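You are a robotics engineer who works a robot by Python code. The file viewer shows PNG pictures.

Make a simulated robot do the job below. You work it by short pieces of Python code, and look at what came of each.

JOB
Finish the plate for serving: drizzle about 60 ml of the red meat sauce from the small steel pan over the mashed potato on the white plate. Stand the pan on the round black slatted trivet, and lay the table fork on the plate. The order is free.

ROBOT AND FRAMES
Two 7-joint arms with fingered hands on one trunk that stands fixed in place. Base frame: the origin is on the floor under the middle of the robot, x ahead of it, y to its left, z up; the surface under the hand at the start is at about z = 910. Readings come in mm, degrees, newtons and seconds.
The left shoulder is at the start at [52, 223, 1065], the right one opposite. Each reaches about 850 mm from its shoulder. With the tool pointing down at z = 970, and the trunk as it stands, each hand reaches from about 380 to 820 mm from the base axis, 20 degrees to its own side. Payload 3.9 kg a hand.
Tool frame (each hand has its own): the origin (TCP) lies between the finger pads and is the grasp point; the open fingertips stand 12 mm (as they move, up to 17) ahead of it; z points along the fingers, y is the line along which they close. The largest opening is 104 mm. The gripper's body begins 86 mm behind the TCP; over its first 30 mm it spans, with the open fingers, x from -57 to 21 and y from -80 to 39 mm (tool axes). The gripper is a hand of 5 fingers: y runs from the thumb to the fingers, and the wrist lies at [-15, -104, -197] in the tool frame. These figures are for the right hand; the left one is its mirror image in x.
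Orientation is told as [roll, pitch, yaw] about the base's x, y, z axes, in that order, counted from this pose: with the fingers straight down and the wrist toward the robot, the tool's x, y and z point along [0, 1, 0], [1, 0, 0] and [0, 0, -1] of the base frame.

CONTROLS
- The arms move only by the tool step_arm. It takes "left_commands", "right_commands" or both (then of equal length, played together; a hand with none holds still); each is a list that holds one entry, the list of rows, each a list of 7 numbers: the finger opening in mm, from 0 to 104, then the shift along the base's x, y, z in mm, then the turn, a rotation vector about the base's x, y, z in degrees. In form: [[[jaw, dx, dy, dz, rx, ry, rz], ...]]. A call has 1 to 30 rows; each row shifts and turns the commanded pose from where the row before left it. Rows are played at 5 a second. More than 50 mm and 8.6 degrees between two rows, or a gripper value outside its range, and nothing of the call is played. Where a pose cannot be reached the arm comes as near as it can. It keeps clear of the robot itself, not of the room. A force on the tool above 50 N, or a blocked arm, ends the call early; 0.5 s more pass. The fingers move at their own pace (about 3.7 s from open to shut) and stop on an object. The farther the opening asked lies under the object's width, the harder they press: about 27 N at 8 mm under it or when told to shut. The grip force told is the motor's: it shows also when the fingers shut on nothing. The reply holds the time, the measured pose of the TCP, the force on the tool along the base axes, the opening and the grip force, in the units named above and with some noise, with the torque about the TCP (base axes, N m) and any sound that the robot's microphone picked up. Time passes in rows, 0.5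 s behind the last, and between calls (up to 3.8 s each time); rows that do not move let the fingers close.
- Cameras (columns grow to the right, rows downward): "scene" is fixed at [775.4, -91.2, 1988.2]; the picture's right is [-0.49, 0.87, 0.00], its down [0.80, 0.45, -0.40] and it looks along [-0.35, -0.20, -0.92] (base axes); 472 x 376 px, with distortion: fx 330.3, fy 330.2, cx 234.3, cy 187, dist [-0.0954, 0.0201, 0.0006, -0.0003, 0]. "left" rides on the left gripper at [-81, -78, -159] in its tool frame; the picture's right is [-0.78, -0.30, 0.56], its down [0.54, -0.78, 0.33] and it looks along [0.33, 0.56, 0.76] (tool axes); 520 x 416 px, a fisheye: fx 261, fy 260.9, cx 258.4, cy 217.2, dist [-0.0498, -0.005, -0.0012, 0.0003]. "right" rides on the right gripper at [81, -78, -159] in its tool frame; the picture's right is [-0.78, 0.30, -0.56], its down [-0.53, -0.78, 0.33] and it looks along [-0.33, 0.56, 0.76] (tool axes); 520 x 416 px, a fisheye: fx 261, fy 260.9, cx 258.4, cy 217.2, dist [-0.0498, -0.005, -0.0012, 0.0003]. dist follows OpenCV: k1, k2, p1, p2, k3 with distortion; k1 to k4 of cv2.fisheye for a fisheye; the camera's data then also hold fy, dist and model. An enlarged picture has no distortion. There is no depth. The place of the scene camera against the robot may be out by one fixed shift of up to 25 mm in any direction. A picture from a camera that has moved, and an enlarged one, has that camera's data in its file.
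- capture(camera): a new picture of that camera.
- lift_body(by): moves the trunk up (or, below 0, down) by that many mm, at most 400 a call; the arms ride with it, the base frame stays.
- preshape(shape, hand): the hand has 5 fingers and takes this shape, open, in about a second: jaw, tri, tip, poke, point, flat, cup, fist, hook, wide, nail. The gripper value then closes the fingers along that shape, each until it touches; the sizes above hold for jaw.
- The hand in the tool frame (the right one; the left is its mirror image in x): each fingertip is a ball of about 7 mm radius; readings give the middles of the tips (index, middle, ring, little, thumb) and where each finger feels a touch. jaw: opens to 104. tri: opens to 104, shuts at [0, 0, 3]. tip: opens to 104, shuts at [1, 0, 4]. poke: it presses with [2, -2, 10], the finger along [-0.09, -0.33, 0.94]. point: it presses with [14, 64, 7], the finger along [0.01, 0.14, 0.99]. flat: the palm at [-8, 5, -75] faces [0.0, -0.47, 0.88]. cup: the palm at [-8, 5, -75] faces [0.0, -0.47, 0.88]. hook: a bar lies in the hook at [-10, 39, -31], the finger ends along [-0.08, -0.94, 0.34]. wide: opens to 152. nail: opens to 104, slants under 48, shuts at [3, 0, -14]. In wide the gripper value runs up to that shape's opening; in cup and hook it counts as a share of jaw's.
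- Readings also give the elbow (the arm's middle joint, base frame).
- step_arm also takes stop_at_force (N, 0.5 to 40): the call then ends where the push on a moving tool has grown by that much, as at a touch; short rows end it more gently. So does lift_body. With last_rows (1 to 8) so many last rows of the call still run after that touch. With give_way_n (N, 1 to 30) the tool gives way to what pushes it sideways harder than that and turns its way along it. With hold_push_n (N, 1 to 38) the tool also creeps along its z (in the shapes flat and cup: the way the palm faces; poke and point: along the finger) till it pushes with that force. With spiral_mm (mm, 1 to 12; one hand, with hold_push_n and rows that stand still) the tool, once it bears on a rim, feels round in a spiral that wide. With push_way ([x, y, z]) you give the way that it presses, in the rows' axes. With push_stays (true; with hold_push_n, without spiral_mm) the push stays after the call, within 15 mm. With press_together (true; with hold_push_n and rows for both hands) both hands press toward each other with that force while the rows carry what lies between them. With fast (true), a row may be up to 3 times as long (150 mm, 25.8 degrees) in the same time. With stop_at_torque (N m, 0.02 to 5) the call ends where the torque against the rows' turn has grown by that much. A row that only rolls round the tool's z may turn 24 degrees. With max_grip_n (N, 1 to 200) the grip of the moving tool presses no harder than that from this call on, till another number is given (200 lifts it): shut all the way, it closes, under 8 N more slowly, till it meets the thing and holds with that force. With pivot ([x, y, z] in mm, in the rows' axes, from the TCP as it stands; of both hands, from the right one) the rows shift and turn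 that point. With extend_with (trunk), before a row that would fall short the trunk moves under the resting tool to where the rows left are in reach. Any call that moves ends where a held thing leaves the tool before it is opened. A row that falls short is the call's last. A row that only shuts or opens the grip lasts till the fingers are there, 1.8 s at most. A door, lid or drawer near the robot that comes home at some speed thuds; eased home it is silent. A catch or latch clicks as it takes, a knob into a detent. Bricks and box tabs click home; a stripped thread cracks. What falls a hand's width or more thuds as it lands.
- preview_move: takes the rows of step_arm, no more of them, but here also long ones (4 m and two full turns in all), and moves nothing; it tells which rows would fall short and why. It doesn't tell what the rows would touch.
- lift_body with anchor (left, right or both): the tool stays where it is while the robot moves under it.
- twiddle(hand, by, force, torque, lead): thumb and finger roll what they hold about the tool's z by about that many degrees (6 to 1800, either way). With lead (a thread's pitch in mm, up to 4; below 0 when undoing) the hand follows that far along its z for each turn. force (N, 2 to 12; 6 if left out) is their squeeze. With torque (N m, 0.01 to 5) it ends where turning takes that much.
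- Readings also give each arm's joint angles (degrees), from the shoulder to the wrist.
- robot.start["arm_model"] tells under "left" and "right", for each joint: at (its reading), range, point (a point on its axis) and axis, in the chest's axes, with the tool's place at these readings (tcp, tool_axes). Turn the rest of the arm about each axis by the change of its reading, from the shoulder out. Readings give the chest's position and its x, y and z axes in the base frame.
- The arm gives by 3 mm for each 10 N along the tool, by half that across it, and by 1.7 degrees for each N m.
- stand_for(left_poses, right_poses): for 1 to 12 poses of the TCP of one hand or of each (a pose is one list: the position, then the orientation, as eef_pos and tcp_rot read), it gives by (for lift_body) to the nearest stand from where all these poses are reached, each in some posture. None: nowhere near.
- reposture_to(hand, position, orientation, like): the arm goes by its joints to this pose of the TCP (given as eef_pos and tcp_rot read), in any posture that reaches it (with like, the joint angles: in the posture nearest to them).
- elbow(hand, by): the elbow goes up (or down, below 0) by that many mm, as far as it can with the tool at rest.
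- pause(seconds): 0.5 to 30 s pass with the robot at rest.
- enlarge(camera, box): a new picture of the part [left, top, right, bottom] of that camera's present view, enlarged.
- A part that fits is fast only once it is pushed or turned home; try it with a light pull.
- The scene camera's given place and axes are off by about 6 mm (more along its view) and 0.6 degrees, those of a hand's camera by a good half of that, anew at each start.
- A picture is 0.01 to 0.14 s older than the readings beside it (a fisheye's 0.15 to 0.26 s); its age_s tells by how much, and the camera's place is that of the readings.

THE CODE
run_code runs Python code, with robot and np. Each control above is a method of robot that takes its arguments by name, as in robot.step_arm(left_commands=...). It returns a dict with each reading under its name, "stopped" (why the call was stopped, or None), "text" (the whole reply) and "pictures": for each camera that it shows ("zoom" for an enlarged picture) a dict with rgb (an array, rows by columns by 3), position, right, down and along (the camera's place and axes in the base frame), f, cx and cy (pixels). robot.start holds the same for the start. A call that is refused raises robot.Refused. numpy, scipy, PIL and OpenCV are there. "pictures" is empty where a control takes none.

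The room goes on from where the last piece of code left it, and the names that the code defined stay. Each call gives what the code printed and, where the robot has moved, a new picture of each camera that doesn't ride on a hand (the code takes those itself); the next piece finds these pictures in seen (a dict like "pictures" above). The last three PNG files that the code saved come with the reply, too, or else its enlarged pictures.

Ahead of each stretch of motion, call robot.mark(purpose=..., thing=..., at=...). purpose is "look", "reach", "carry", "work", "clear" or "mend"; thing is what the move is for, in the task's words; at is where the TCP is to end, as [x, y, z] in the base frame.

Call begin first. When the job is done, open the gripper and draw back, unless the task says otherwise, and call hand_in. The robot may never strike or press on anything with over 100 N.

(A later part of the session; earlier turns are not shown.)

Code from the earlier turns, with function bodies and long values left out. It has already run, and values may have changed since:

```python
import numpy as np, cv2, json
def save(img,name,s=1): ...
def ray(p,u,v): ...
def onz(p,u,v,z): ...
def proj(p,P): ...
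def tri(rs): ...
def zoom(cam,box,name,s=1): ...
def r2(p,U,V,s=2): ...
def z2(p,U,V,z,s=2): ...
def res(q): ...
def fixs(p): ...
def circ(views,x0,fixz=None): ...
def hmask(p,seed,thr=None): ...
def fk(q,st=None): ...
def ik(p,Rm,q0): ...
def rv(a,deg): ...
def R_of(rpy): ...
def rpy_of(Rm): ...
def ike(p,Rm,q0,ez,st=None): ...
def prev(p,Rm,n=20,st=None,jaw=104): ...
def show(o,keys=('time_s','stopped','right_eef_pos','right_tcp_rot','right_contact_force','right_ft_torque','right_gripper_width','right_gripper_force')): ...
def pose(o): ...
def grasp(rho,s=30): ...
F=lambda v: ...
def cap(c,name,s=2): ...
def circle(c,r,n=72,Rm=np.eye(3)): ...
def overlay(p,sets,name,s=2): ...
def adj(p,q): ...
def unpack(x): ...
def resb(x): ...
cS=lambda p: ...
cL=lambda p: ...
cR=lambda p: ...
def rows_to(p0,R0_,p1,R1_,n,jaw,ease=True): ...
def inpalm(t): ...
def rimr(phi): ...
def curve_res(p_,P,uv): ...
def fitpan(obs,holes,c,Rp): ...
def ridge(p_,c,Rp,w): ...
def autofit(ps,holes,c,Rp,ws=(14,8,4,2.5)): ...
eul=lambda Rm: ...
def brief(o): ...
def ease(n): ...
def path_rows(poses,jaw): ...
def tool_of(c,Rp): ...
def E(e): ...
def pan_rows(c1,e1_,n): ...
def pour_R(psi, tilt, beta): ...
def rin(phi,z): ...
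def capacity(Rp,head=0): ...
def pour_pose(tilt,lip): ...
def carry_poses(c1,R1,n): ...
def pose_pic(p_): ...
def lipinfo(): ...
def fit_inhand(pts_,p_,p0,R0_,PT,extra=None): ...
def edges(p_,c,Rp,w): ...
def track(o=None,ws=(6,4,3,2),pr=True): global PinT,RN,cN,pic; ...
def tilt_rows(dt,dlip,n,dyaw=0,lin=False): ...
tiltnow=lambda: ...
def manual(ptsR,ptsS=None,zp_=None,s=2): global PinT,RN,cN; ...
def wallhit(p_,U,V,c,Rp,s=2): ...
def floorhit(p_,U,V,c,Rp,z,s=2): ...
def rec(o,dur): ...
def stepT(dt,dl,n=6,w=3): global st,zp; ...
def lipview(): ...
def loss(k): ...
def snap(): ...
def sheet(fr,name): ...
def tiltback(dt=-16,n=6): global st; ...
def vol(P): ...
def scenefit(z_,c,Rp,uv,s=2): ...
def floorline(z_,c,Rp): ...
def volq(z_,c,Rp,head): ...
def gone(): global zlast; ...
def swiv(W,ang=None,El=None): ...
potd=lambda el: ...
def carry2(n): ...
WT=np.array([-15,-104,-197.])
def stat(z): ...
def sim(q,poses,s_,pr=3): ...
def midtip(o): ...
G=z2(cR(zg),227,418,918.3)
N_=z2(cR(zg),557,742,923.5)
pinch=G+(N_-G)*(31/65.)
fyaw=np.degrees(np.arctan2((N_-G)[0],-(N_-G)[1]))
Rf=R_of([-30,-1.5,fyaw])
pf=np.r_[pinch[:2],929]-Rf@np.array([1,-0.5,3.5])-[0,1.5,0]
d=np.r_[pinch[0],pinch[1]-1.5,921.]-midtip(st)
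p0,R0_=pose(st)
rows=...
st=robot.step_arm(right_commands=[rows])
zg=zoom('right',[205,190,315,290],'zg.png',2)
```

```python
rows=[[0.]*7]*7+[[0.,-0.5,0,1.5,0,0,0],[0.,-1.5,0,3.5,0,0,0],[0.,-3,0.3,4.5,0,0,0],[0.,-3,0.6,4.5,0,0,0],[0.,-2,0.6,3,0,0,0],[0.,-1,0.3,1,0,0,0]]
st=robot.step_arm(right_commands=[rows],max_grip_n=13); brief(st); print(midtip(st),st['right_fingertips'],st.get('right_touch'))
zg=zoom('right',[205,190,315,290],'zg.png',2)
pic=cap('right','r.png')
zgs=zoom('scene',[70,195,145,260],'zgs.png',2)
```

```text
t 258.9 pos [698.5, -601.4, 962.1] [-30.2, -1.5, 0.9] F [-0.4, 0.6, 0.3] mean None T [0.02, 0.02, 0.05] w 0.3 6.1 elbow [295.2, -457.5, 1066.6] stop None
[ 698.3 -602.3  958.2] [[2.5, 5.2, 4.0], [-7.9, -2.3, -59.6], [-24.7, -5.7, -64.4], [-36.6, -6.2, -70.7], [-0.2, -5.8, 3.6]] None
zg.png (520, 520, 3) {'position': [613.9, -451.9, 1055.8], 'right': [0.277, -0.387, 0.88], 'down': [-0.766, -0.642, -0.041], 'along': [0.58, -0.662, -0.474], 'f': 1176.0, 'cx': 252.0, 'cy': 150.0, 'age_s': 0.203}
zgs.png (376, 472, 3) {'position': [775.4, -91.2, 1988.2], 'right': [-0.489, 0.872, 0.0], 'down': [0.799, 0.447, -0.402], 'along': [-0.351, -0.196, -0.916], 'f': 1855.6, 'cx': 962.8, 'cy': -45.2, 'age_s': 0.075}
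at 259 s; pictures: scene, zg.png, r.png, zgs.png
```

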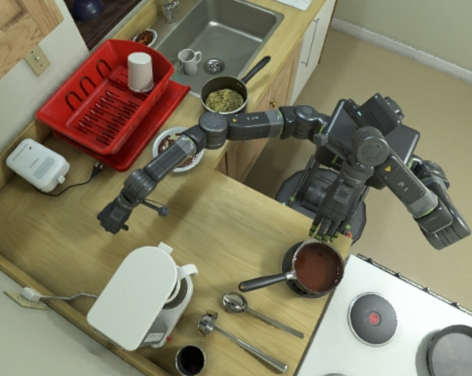

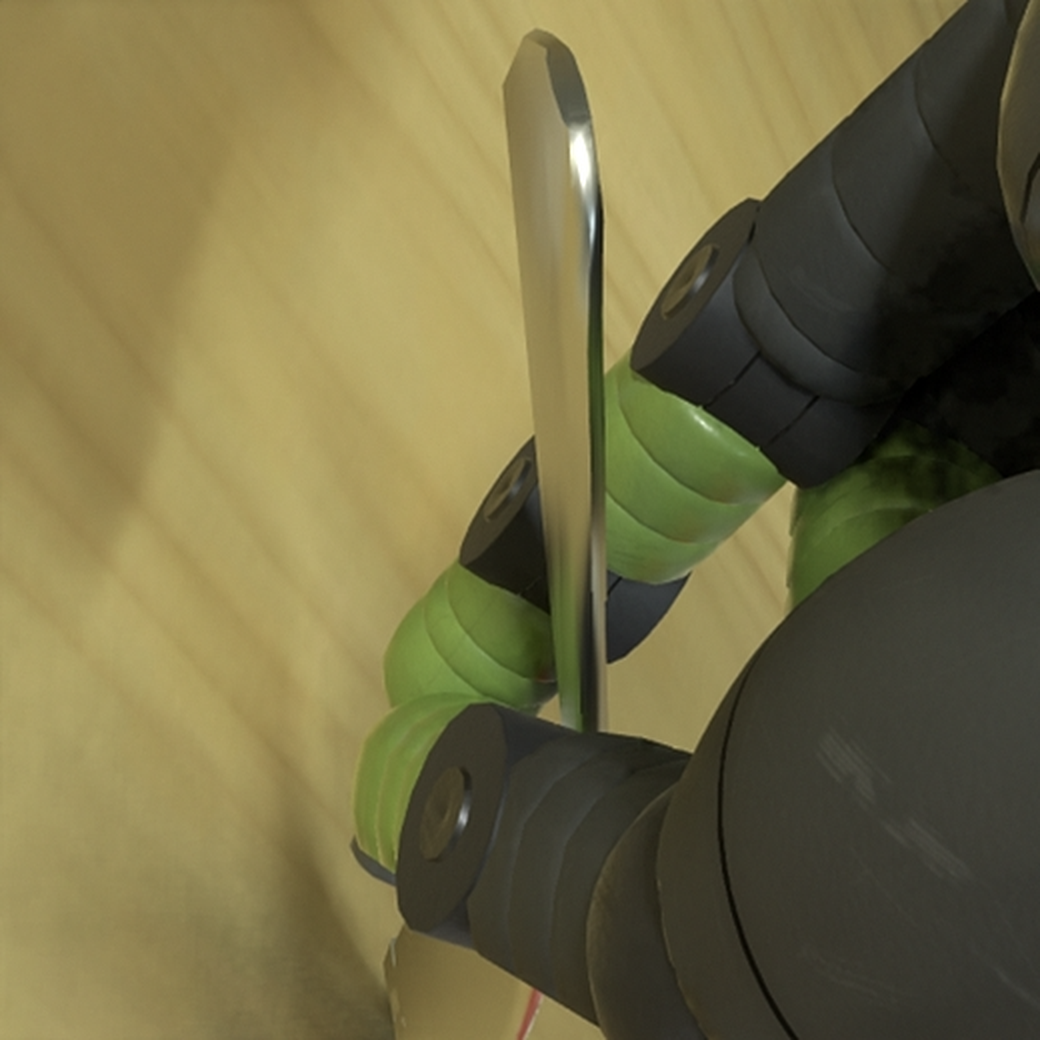

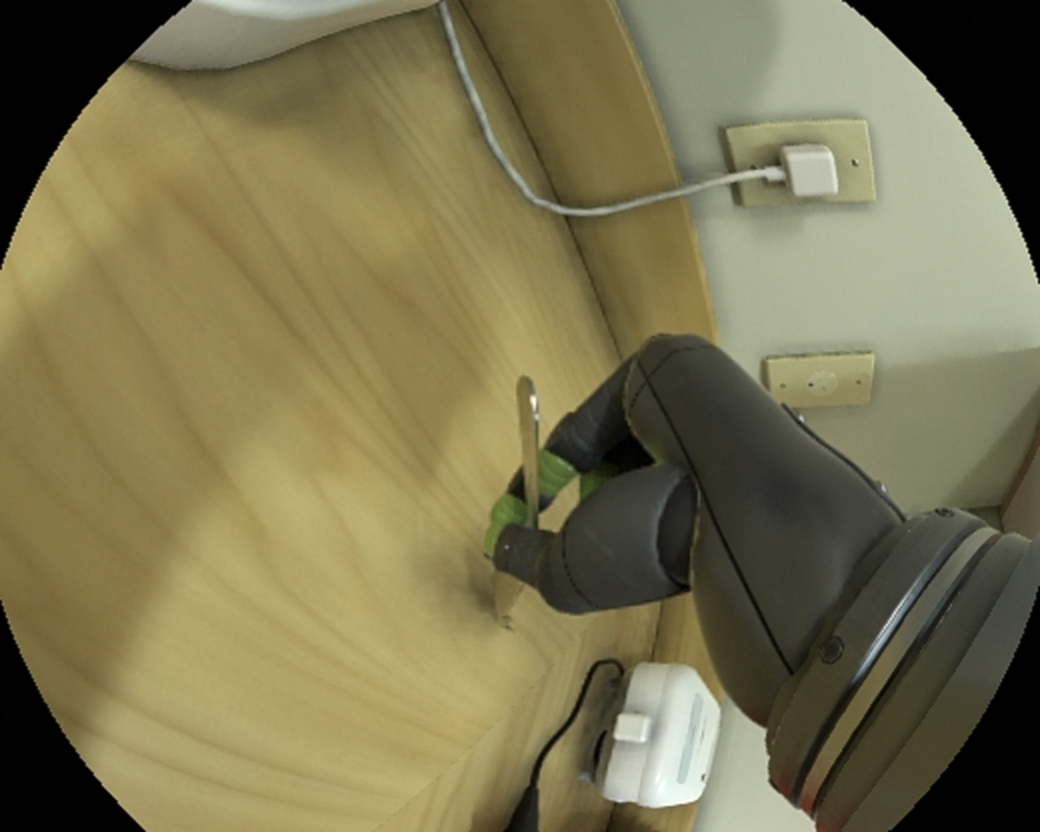

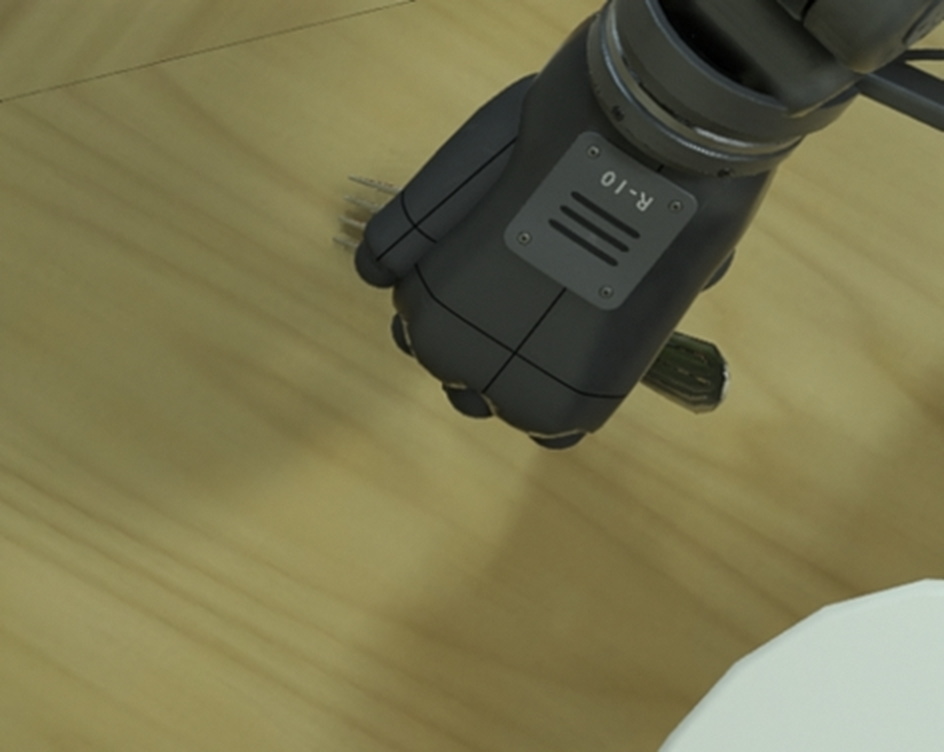

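```python
pr=cap('right','r_now.png',2)
zs=zoom('scene',[70,195,145,260],'zs_now.png',2)
zr=zoom('right',[165,150,345,294],'zr_now.png',2)
print(st['text'])
```

```text
zs_now.png (376, 472, 3) {'position': [775.4, -91.2, 1988.2], 'right': [-0.489, 0.872, 0.0], 'down': [0.799, 0.447, -0.402], 'along': [-0.351, -0.196, -0.916], 'f': 1855.6, 'cx': 962.8, 'cy': -45.2, 'age_s': 0.075}
zr_now.png (520, 520, 3) {'position': [613.9, -451.9, 1055.8], 'right': [0.277, -0.387, 0.88], 'down': [-0.766, -0.642, -0.041], 'along': [0.58, -0.662, -0.474], 'f': 692.3, 'cx': 270.6, 'cy': 245.0, 'age_s': 0.203}
time_s: 258.9
left_eef_pos: [434.5, -40.9, 1168.2]
left_tcp_rot: [0.3, 0.0, 0.1]
left_contact_force: [0.2, -0.7, -0.7]
left_ft_torque: [-0.01, 0.03, 0.02]
left_gripper_width: 103.8
left_gripper_force: 0.0
left_shape: jaw
left_fingertips: [[-6.0, 58.8, 2.9], [10.9, 58.9, 4.3], [27.8, 59.3, 0.6], [43.2, 57.4, -19.5], [0.7, -58.4, 2.0]]
left_joint angles: [140.8, 5.2, -64.5, 80.9, 86.0, -115.4, 74.8]
left_elbow: [332.0, 232.7, 1210.0]
right_eef_pos: [698.5, -601.4, 962.1]
right_tcp_rot: [-30.2, -1.5, 0.9]
right_contact_force: [-0.4, 0.6, 0.3]
right_ft_torque: [0.02, 0.02, 0.05]
right_gripper_width: 0.3
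right_gripper_force: 6.1
right_shape: tip
right_fingertips: [[2.5, 5.2, 4.0], [-7.9, -2.3, -59.6], [-24.7, -5.7, -64.4], [-36.6, -6.2, -70.7], [-0.2, -5.8, 3.6]]
right_joint angles: [119.2, 49.4, -92.0, 43.0, 68.4, -61.0, -14.6]
right_elbow: [295.2, -457.5, 1066.6]
right joints allow a turn about the tool's z of: [80.0, -10.0]
trunk travel left (down, up): [-135.0, 257.0]
chest position: [38.8, -2.3, 1012.8]
chest axes: [[0.9722, 0.0005, -0.2341], [0.0, 1.0, 0.0022], [0.2341, -0.0022, 0.9722]]
at 259 s; pictures: r_now.png, zs_now.png, zr_now.png
```

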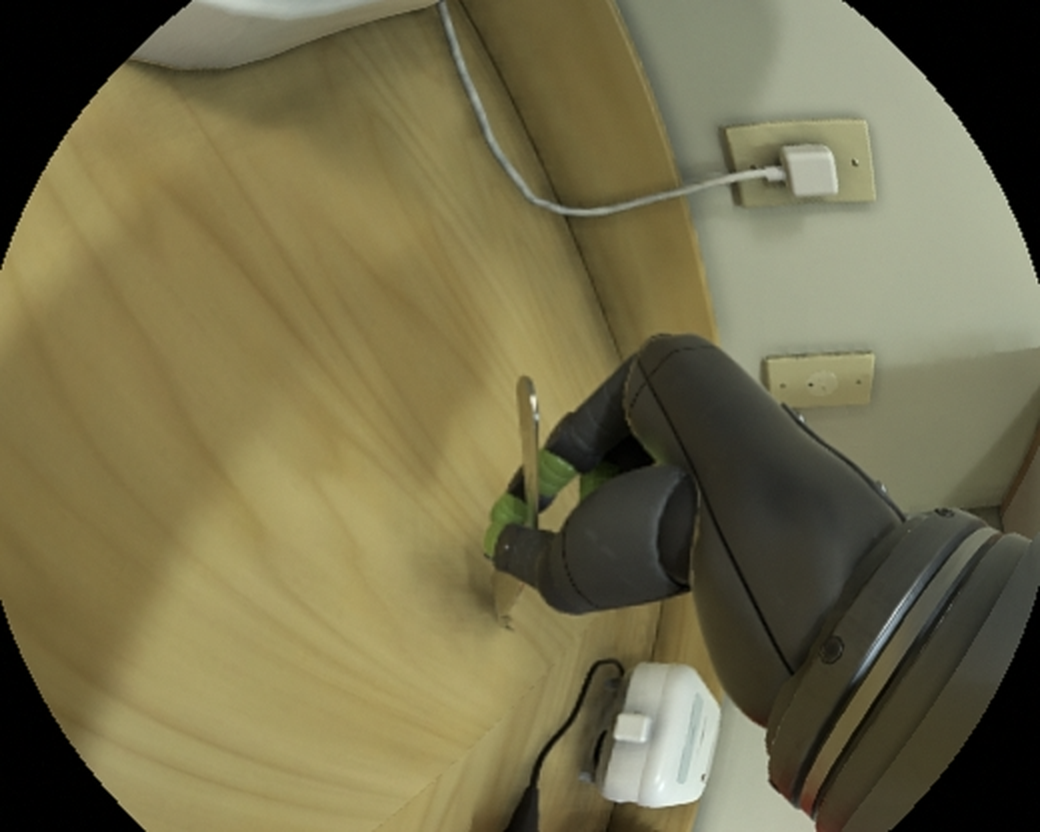

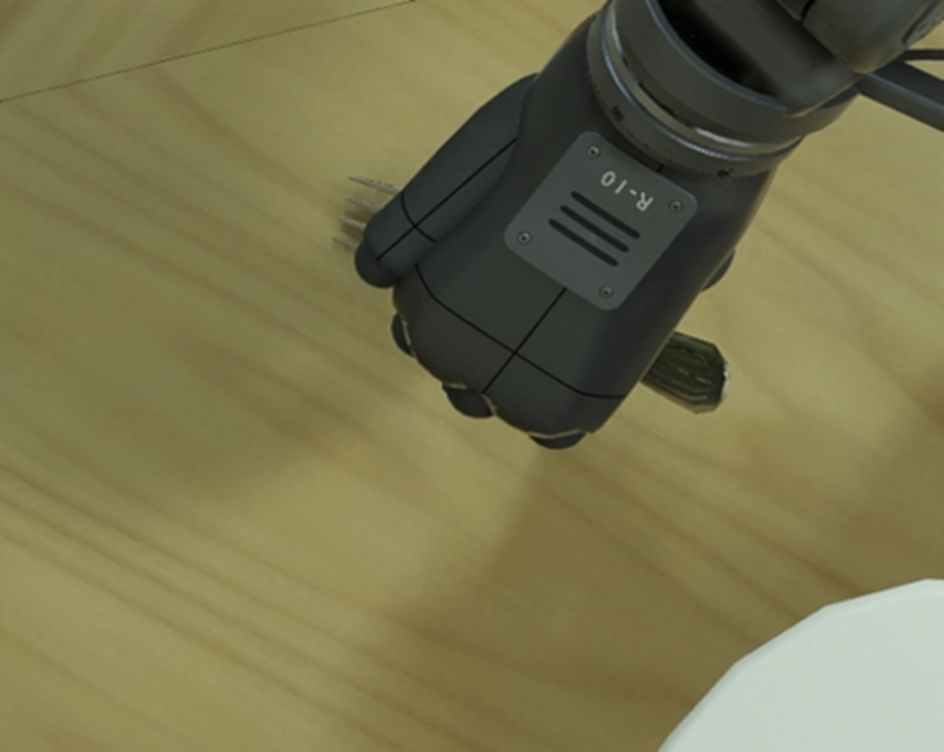

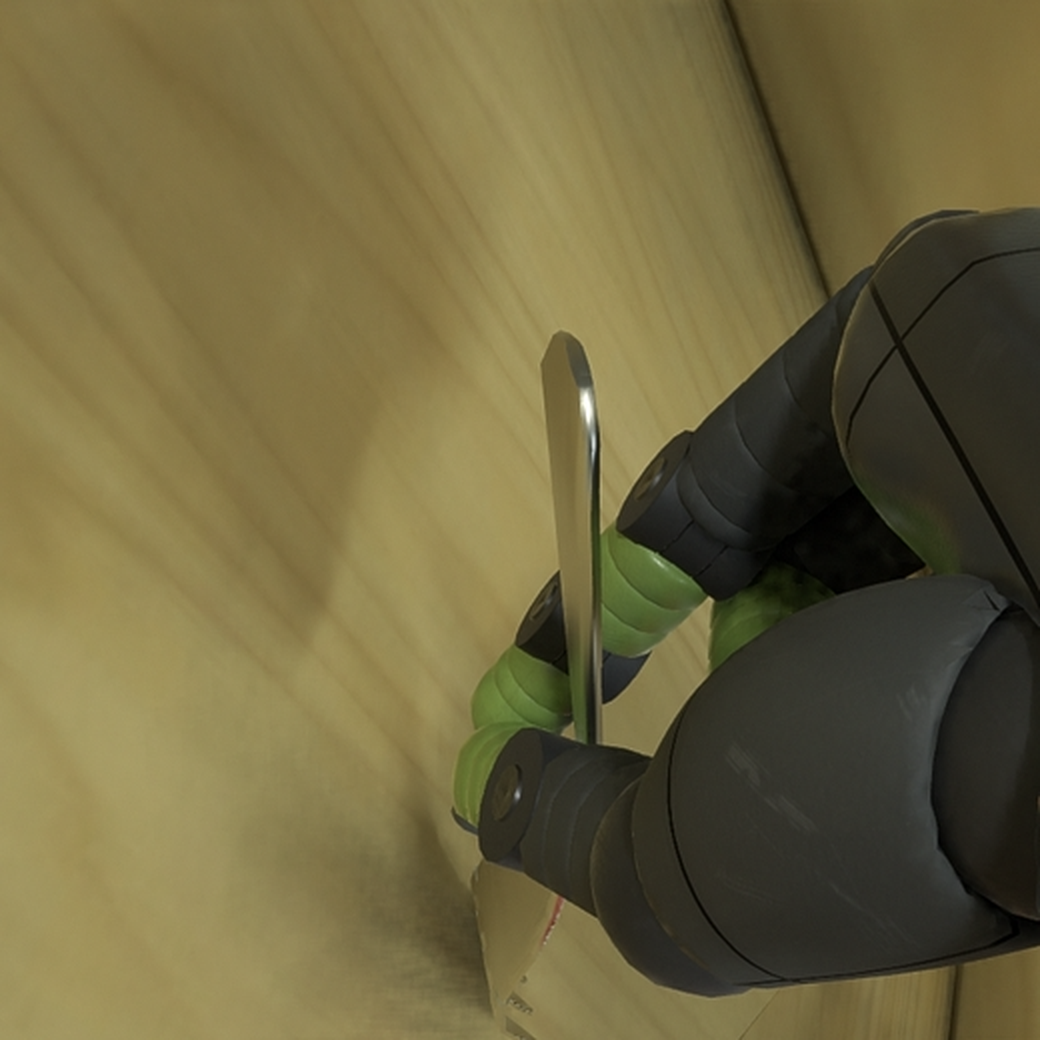

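```python
E=tri([r2(cS(zs),727,388),r2(cR(zr),563,333)])
print('handle end',E)
for U,V in [(349,179),(343,200),(339,221),(334,242)]:
    print(z2(cS(zs),U,V,912))
p0,R0=pose(st)
for t in (0,4): print(p0+R0@np.array(st['right_fingertips'][t]))
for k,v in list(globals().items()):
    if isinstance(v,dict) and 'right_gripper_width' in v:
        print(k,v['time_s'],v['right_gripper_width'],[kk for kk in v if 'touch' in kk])
```

```text
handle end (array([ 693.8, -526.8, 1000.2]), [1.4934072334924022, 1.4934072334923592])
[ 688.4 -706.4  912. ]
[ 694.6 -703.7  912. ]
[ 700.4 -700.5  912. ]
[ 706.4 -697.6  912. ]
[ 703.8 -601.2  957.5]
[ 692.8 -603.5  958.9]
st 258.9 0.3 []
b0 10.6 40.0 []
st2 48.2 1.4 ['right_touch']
at 259 s; pictures: none, as the robot has not moved
```

```python
p0,R0=pose(st)
m=midtip(st); tgt=p0+np.array([-2,9,923.5-m[2]])
robot.mark(purpose='mend',thing='table fork',at=F(tgt))
rows=rows_to(p0,R0,tgt,R0,8,0)
rows+=[[26.0,0,0,0,0,0,0]]*3
st=robot.step_arm(right_commands=[rows],max_grip_n=5); brief(st); print(midtip(st),st['right_fingertips'],st.get('right_touch'))
zg=zoom('right',[165,180,300,300],'zg.png',2)
zs=zoom('scene',[70,195,145,260],'zs_now.png',2)
```

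```text
t 262.0 pos [694.9, -589.2, 927.2] [-30.2, -1.5, 0.9] F [-0.4, -0.1, 0.6] mean [0.07, 0.02, -0.15] T [-0.02, 0.0, 0.01] w 26.0 0.1 elbow [284.7, -471.6, 1048.9] stop None
[ 694.6 -591.1  923.9] [[-0.1, 20.2, 3.9], [-7.7, -3.0, -46.9], [-25.4, -7.1, -54.9], [-37.1, -9.4, -60.7], [0.1, -21.1, 3.8]] None
zg.png (520, 520, 3) {'position': [612.8, -440.5, 1019.6], 'right': [0.276, -0.386, 0.88], 'down': [-0.765, -0.643, -0.041], 'along': [0.582, -0.662, -0.473], 'f': 926.8, 'cx': 364.3, 'cy': 168.3, 'age_s': 0.214}
zs_now.png (376, 472, 3) {'position': [775.4, -91.2, 1988.2], 'right': [-0.489, 0.872, 0.0], 'down': [0.799, 0.447, -0.402], 'along': [-0.351, -0.196, -0.916], 'f': 1855.6, 'cx': 962.8, 'cy': -45.2, 'age_s': 0.053}
at 262 s; pictures: scene, zg.png, zs_now.png
```

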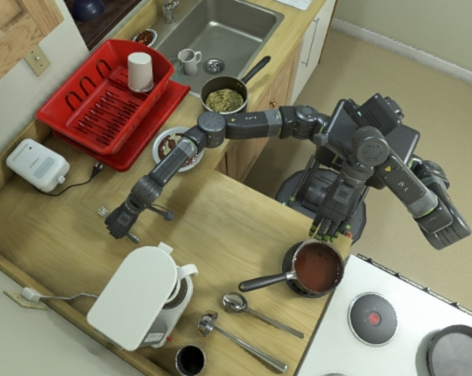

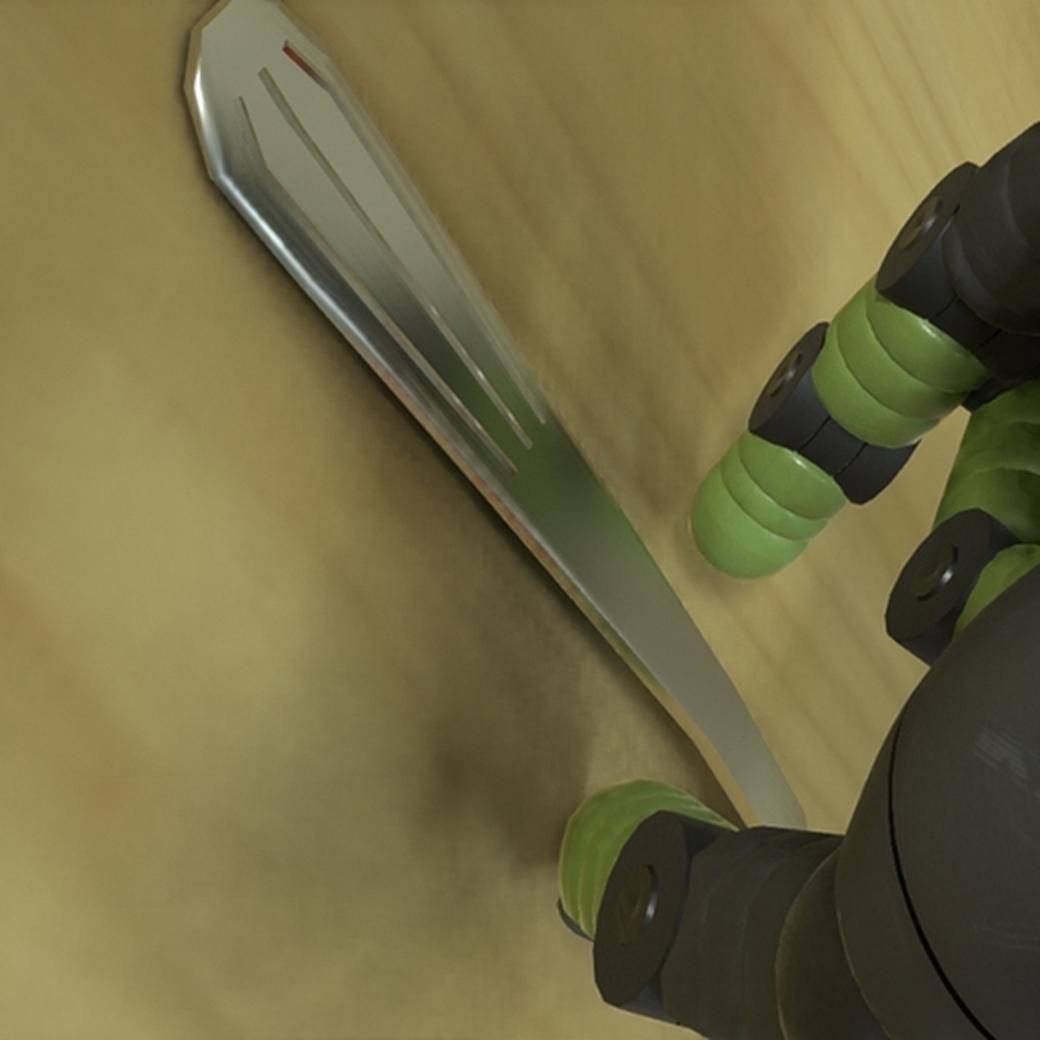

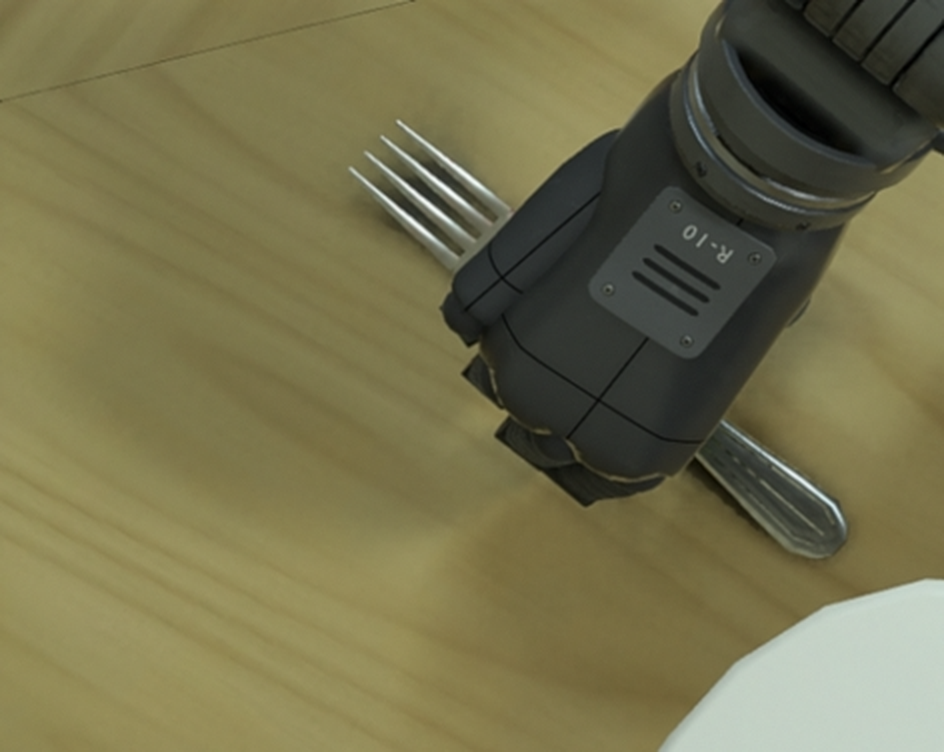

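```python
c=cR(zg)
G=z2(c,530,447,918.3); Nk=z2(c,776,822,923.5); En=z2(c,215,5,914)
print('G',G,'neck',Nk,'end',En)
d=(G-Nk)[:2]; print('yaw',np.degrees(np.arctan2(-d[0],d[1])),np.linalg.norm(d))
s=cS(zs)
T=np.mean([z2(s,U,V,923) for U,V in [(397,121),(381,137),(365,152),(349,167)]],0); E=z2(s,838,548,914)
print(T,E); d=(E-T)[:2]; print('yaw',np.degrees(np.arctan2(-d[0],d[1])),np.linalg.norm(d))
p0,R0=pose(st)
for t in (0,4):
    P=p0+R0@np.array(st['right_fingertips'][t]); print(P, np.array(proj(c,P))*2)
q=np.array(st['right_joint angles']); P=fk(q,st)[2]; print('shoulder',P[1],'wrist',P[5],np.linalg.norm(P[5]-P[1]))
for roll in (-30,-20,-15,-10,-5,0):
  for pit in (0,-5):
    R=R_of([roll,pit,1]); W=np.array([697,-606,927])+R@WT
    print(roll,pit,W,np.linalg.norm(W-P[1]))
for roll in (-20,-15,-10,-5,0):
    try:
        o=robot.stand_for(right_poses=[[697,-606,927,roll,0,1]]); print(roll,o['text'])
    except Exception as e: print(e)
```

```text
G [ 700.5 -557.8  918.3] neck [ 691.  -615.   923.5] end [ 706.4 -506.6  914. ]
yaw -9.452136378563138 57.983932947289006
[ 677.2 -700.9  923. ] [ 708.3 -509.4  914. ]
yaw -9.236796813449502 193.969663382857
[ 715.2 -590.9  924.4] [[759.1 518.8]]
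[ 673.9 -591.4  923.3] [[638.1 869.5]]
shoulder [  77.4 -223.  1004.1] wrist [ 583.5 -503.2 1103.5] 586.9729280829486
-30 0 [ 591.5 -522.3 1105.1] 603.4517089315254
-30 -5 [ 576.4 -522.6 1095.4] 589.1642806746321
-20 0 [ 592.1 -554.5 1117.2] 622.6252413985811
-20 -5 [ 575.9 -554.8 1107.5] 607.7275227503948
-15 0 [ 592.4 -571.3 1121.2] 632.6737867411174
-15 -5 [ 575.9 -571.6 1111.4] 617.6813271323734
-10 0 [ 592.7 -588.4 1123.6] 642.912620302731
-10 -5 [ 575.9 -588.7 1113.8] 627.9580274312679
-5 0 [ 593.  -605.6 1124.6] 653.2567210157866
-5 -5 [ 576.2 -605.9 1114.7] 638.4657430720964
0 0 [ 593.3 -622.8 1124. ] 663.6242900260887
0 -5 [ 576.5 -623.1 1114.2] 649.1152505417216
-20 by: None
-15 by: None
-10 by: None
-5 by: None
0 by: None
at 262 s; pictures: scene
```

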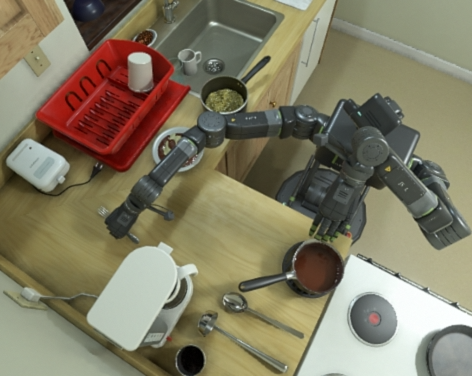

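```python
p0,R0=pose(st)
R1=rv([0,0,1],-10.2)@R0
u=np.array([-np.sin(np.radians(9.3)),-np.cos(np.radians(9.3)),0])
Pm=G+47*u; Pm[2]=924.0
tgt=Pm-R1@np.array([0.6,-0.4,3.9])
print(tgt,rpy_of(R1))
robot.mark(purpose='reach',thing='table fork',at=F(tgt))
rows=rows_to(p0,R0,tgt,R1,5,26)+[[26.0,0,0,0,0,0,0]]
st=robot.step_arm(right_commands=[rows]); brief(st); print(midtip(st),Pm,st.get('right_touch'))
e=Pm-midtip(st)
if np.linalg.norm(e)<4:
    rows=[[0.0,*F(e),0,0,0]]+[[0.0,0,0,0,0,0,0]]*6
    st=robot.step_arm(right_commands=[rows],max_grip_n=5); brief(st); print(midtip(st),st['right_fingertips'],st.get('right_touch'))
zg=zoom('right',[165,180,300,300],'zg.png',2)
zs=zoom('scene',[70,195,145,260],'zs_now.png',2)
```

```text
[ 693.5 -602.8  927.7] [-30.2  -1.5  -9.3]
t 263.3 pos [693.9, -604.3, 927.5] [-30.1, -1.7, -9.5] F [0.4, 0.2, 0.2] mean None T [-0.01, -0.01, -0.01] w 26.0 0.1 elbow [298.5, -457.5, 1051.6] stop None
[ 693.2 -606.1  924.2] [ 692.9 -604.2  924. ] None
t 265.2 pos [692.9, -601.9, 928.9] [-30.1, -1.7, -9.4] F [0.7, -0.7, 0.4] mean [-0.15, -0.13, 0.22] T [-0.02, -0.01, 0.03] w 2.6 5.1 elbow [301.9, -457.8, 1053.6] stop None
[ 689.8 -602.8  925.7] [[1.4, 6.1, 4.1], [-8.1, -2.4, -54.4], [-25.2, -6.9, -60.6], [-36.6, -7.0, -66.9], [-0.7, -12.2, 2.8]] [[2.3, 1.4, 3.8], None, None, None, [1.1, -6.2, 4.7]]
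zg.png (520, 520, 3) {'position': [637.5, -440.3, 1021.9], 'right': [0.202, -0.431, 0.88], 'down': [-0.868, -0.495, -0.043], 'along': [0.454, -0.755, -0.474], 'f': 926.8, 'cx': 364.3, 'cy': 168.3, 'age_s': 0.225}
zs_now.png (376, 472, 3) {'position': [775.4, -91.2, 1988.2], 'right': [-0.489, 0.872, 0.0], 'down': [0.799, 0.447, -0.402], 'along': [-0.351, -0.196, -0.916], 'f': 1855.6, 'cx': 962.8, 'cy': -45.2, 'age_s': 0.064}
at 265 s; pictures: scene, zg.png, zs_now.png
```

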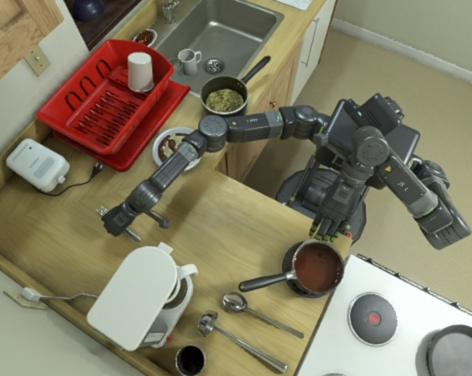

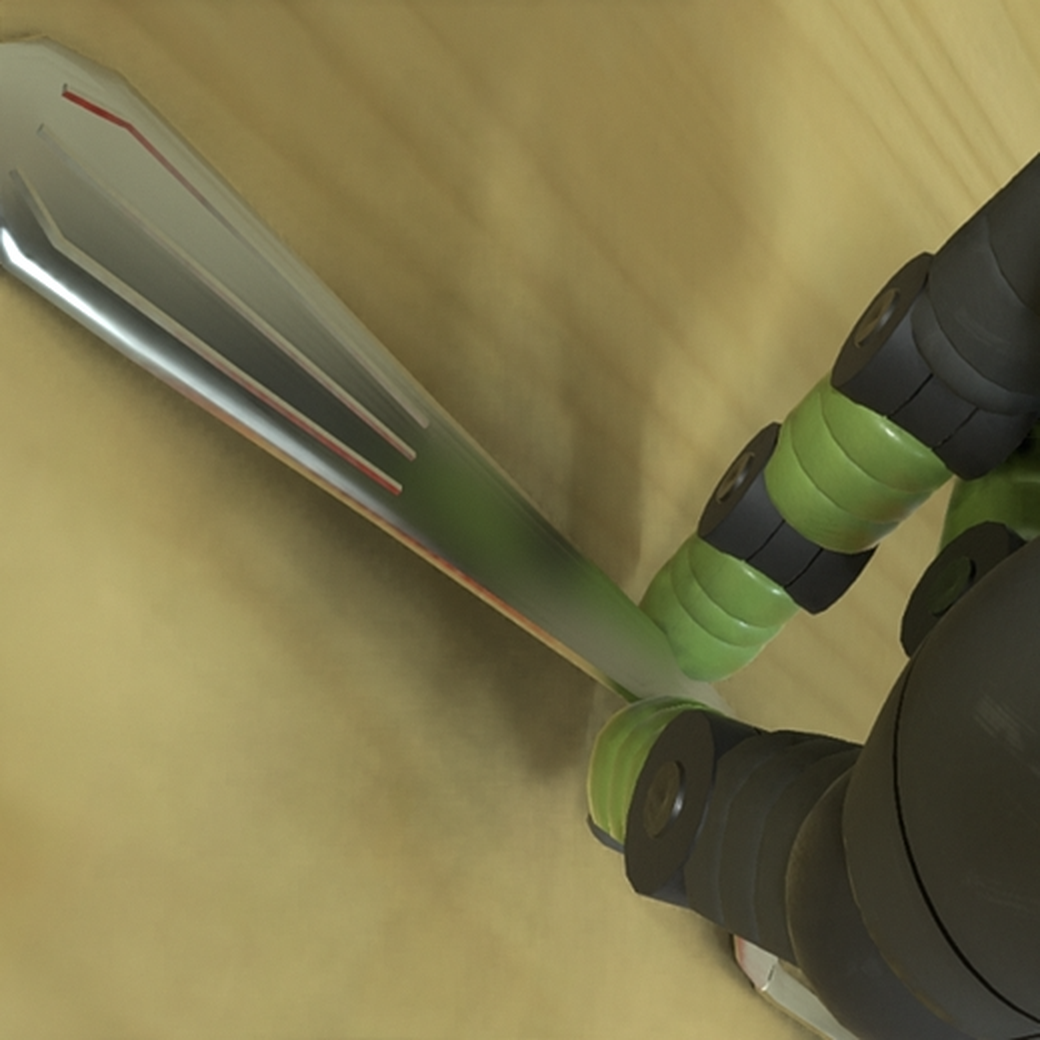

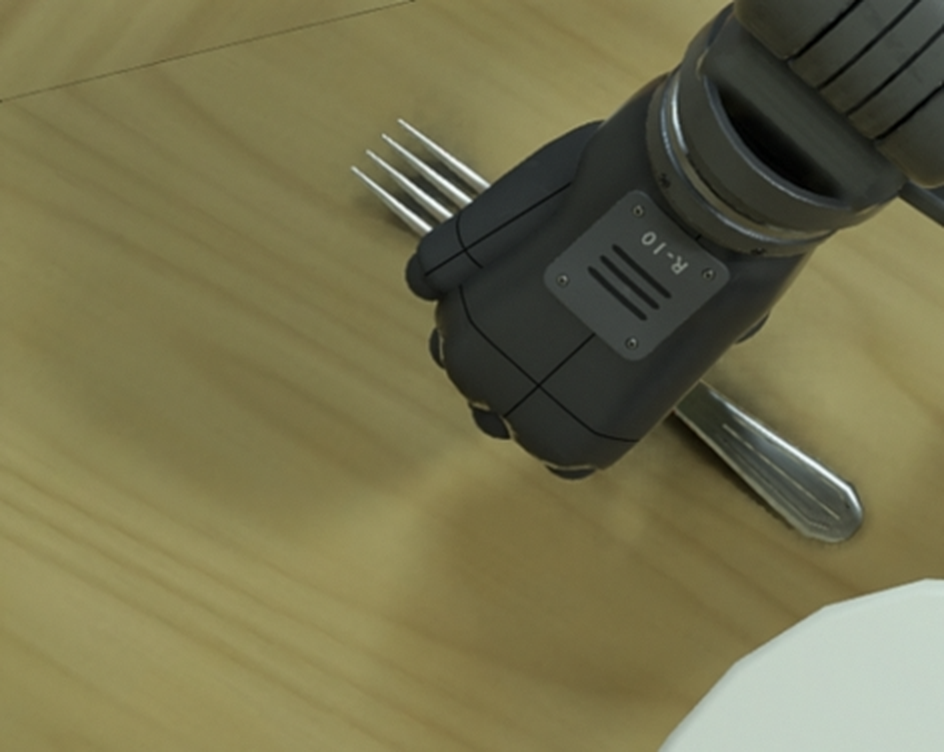

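```python
def forkpose(zg,zs,Guv,Tuv,Euv):
    pass
p0,R0=pose(st)
# fork attitude before the lift
pc=p0+R0@np.array([1.7,-2.4,4.2])
def g_at(c,U,V,pc,L=47):
    o_,d_=r2(c,U,V); b=d_@(o_-pc); cc=(o_-pc)@(o_-pc)-L*L; t=-b-np.sqrt(max(b*b-cc,0)); return o_+t*d_
print(pc, g_at(cR(zg),413,458,pc)-pc)
tgt=p0+np.array([-4,3,28])
robot.mark(purpose='carry',thing='table fork',at=[410,-586,948])
rows=rows_to(p0,R0,tgt,R0,7,0)+[[0.0,0,0,0,0,0,0]]*3
st=robot.step_arm(right_commands=[rows]); brief(st); print(midtip(st),st['right_fingertips'],st.get('right_touch'))
zg=zoom('right',[150,150,330,330],'zg.png',2)
zs=zoom('scene',[70,195,145,260],'zs_now.png',2)
```

```text
[ 690.6 -602.2  924.3] [ 3.4 46.7 -3.7]
t 266.4 pos [692.5, -599.0, 945.9] [-30.1, -1.6, -9.4] F [-0.6, 0.4, 0.6] mean None T [-0.03, -0.02, 0.01] w 0.0 3.3 elbow [302.7, -453.8, 1064.4] stop stopped in row 5 (right hand): the held thing left the tool; the commanded pose is now the measured one
   >> stopped in row 5 (right hand): the held thing left the tool; the commanded pose is now the measured one
[ 691.  -600.   941.9] [[1.7, 4.8, 4.0], [-7.4, -4.4, -48.7], [-24.7, -7.9, -56.7], [-35.7, -8.1, -63.3], [0.2, -7.6, 4.1]] None
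zg.png (520, 520, 3) {'position': [636.9, -438.2, 1040.5], 'right': [0.206, -0.431, 0.878], 'down': [-0.868, -0.496, -0.04], 'along': [0.453, -0.754, -0.476], 'f': 656.6, 'cx': 318.7, 'cy': 187.4, 'age_s': 0.193}
zs_now.png (376, 472, 3) {'position': [775.4, -91.2, 1988.2], 'right': [-0.489, 0.872, 0.0], 'down': [0.799, 0.447, -0.402], 'along': [-0.351, -0.196, -0.916], 'f': 1855.6, 'cx': 962.8, 'cy': -45.2, 'age_s': 0.098}
at 266 s; pictures: scene, zg.png, zs_now.png
```

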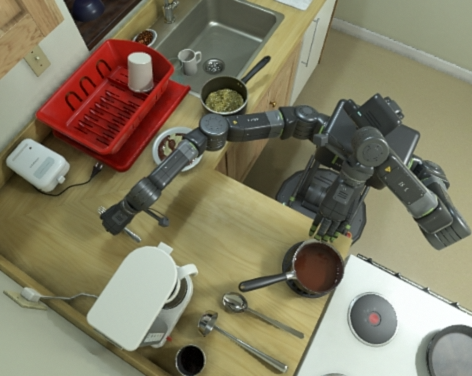

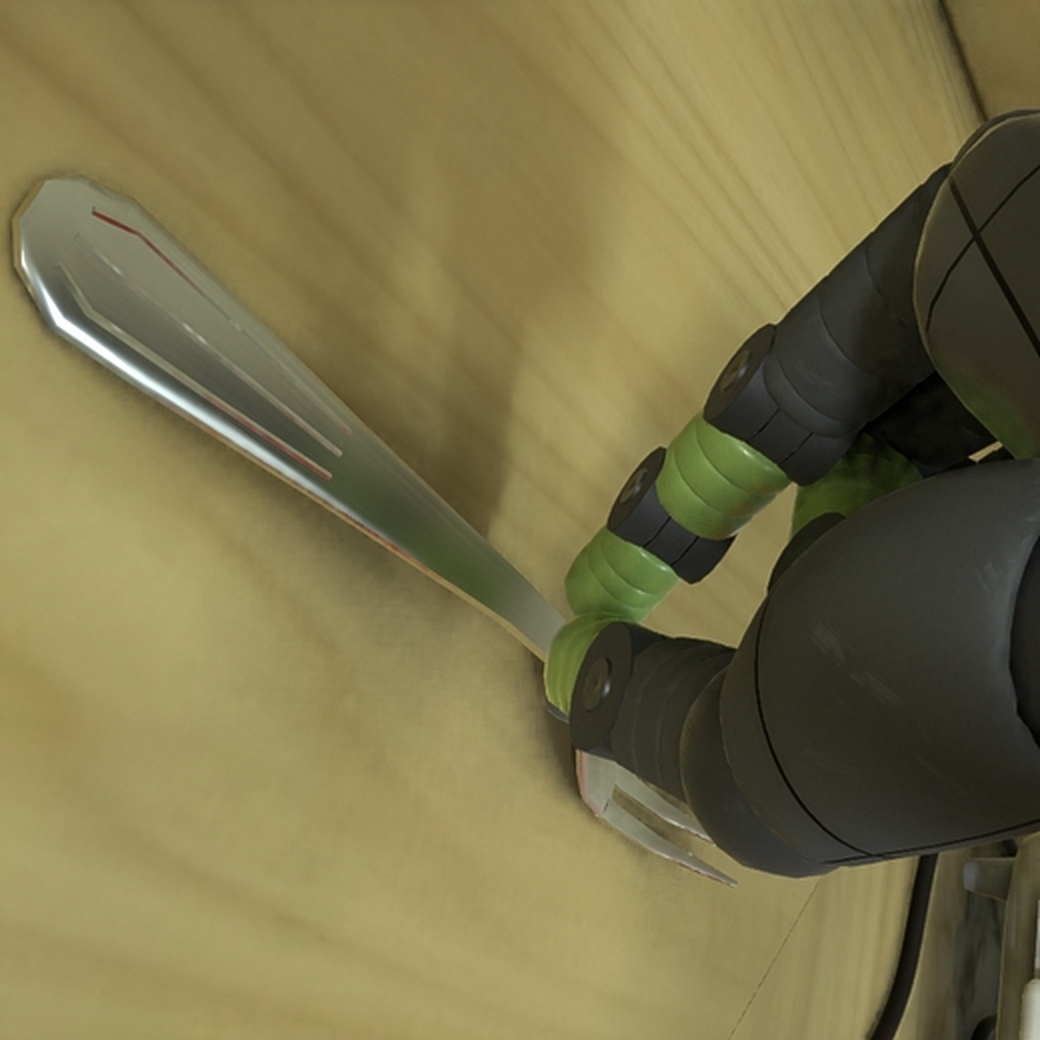

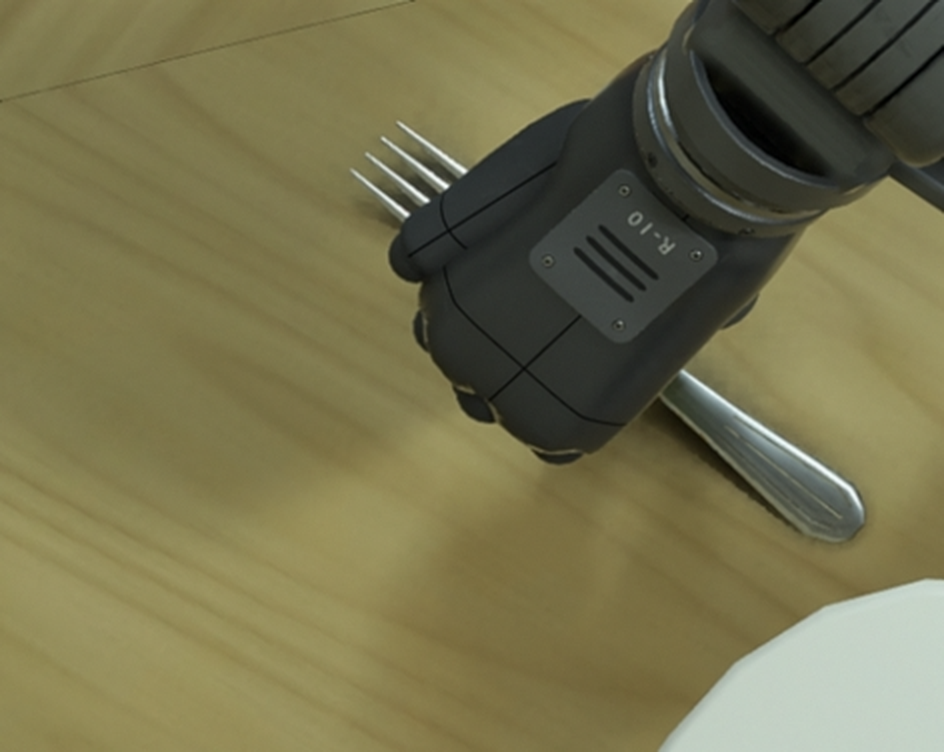

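```python
c=cR(zg)
G=z2(c,341,455,918.3); Nk=z2(c,545,630,923.3); En=z2(c,36,190,914)
print('G',G,'neck',Nk,'end',En)
d=(G-Nk)[:2]; print('yaw',np.degrees(np.arctan2(-d[0],d[1])),np.linalg.norm(d))
s=cS(zs)
T=np.mean([z2(s,U,V,923) for U,V in [(397,122),(381,138),(366,153),(350,170)]],0); E=z2(s,856,530,914)
print(T,E); d=(E-T)[:2]; print('yaw',np.degrees(np.arctan2(-d[0],d[1])),np.linalg.norm(d))
print('near tine tip',tri([r2(s,397,122),r2(c,737,885)]))
print(st['text'])
```

```text
G [ 698.4 -562.   918.3] neck [ 692.2 -613.5  923.3] end [ 704.7 -508.9  914. ]
yaw -6.8912207171754805 51.88641168173786
[ 677.5 -700.5  923. ] [ 701.4 -508.   914. ]
yaw -7.101370658981252 193.91903530842134
near tine tip (array([ 668.7, -696.5,  927.5]), [0.1430806389621263, 0.14308063896205078])
time_s: 266.4
left_eef_pos: [434.9, -40.7, 1168.3]
left_tcp_rot: [0.3, 0.0, 0.1]
left_contact_force: [1.2, 0.3, 0.1]
left_ft_torque: [-0.01, 0.01, 0.03]
left_gripper_width: 103.8
left_gripper_force: 0.1
left_shape: jaw
left_fingertips: [[-6.0, 58.8, 2.9], [10.9, 58.9, 4.3], [27.8, 59.3, 0.6], [43.2, 57.4, -19.5], [0.7, -58.4, 2.0]]
left_joint angles: [140.8, 5.2, -64.5, 80.9, 86.0, -115.4, 74.8]
left_elbow: [332.0, 232.7, 1210.0]
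right_eef_pos: [692.5, -599.0, 945.9]
right_tcp_rot: [-30.1, -1.6, -9.4]
right_contact_force: [-0.6, 0.4, 0.6]
right_ft_torque: [-0.03, -0.02, 0.01]
right_gripper_width: 0.0
right_gripper_force: 3.3
right_shape: tip
right_fingertips: [[1.7, 4.8, 4.0], [-7.4, -4.4, -48.7], [-24.7, -7.9, -56.7], [-35.7, -8.1, -63.3], [0.2, -7.6, 4.1]]
right_joint angles: [119.0, 48.4, -96.1, 44.8, 62.5, -64.0, -0.1]
right_elbow: [302.7, -453.8, 1064.4]
right joints allow a turn about the tool's z of: [70.0, -20.0]
trunk travel left (down, up): [-135.0, 257.0]
chest position: [39.1, -2.1, 1012.7]
chest axes: [[0.9721, 0.0005, -0.2344], [0.0, 1.0, 0.002], [0.2344, -0.002, 0.9721]]
stopped in row 5 (right hand): the held thing left the tool; the commanded pose is now the measured one
at 266 s; pictures: none, as the robot has not moved
```

```python
p0,R0=pose(st)
R1=rv([0,0,1],2.4)@R0
Pm=np.array([690.5,-605.3,923.5])
tgt=Pm-R1@np.array([0.3,-0.4,3.9])
robot.mark(purpose='mend',thing='table fork',at=F(tgt))
d=tgt-p0
fr=np.array([0.02,0.04,0.08,0.14,0.18,0.2,0.17,0.11,0.06]); fx=np.array([0.15,0.25,0.25,0.2,0.15,0,0,0,0])
rows=[[24.0,float(d[0]*b),float(d[1]*b),float(d[2]*a),0,0,float(2.4*b)] for a,b in zip(fr,fx)]
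rows+=[[24.0,0,0,-0.6,0,0,0]]*6
st=robot.step_arm(right_commands=[rows],stop_at_force=2.0); brief(st); print(midtip(st),st['right_fingertips'],st.get('right_touch'))
zg=zoom('right',[165,180,300,300],'zg.png',2)
```

```text
t 269.6 pos [690.1, -604.2, 925.3] [-30.4, -1.5, -7.0] F [0.6, 0.6, 1.3] mean None T [0.01, -0.02, -0.04] w 24.1 0.0 elbow [293.0, -463.7, 1051.6] stop None
[ 689.3 -605.7  922.2] [[0.0, 18.6, 3.7], [-7.7, -3.8, -48.3], [-25.2, -7.5, -55.9], [-36.2, -7.6, -62.6], [0.4, -20.0, 3.1]] None
zg.png (520, 520, 3) {'position': [627.4, -444.7, 1017.2], 'right': [0.222, -0.418, 0.881], 'down': [-0.847, -0.53, -0.038], 'along': [0.483, -0.738, -0.471], 'f': 926.8, 'cx': 364.3, 'cy': 168.3, 'age_s': 0.204}
at 270 s; pictures: scene, zg.png
```

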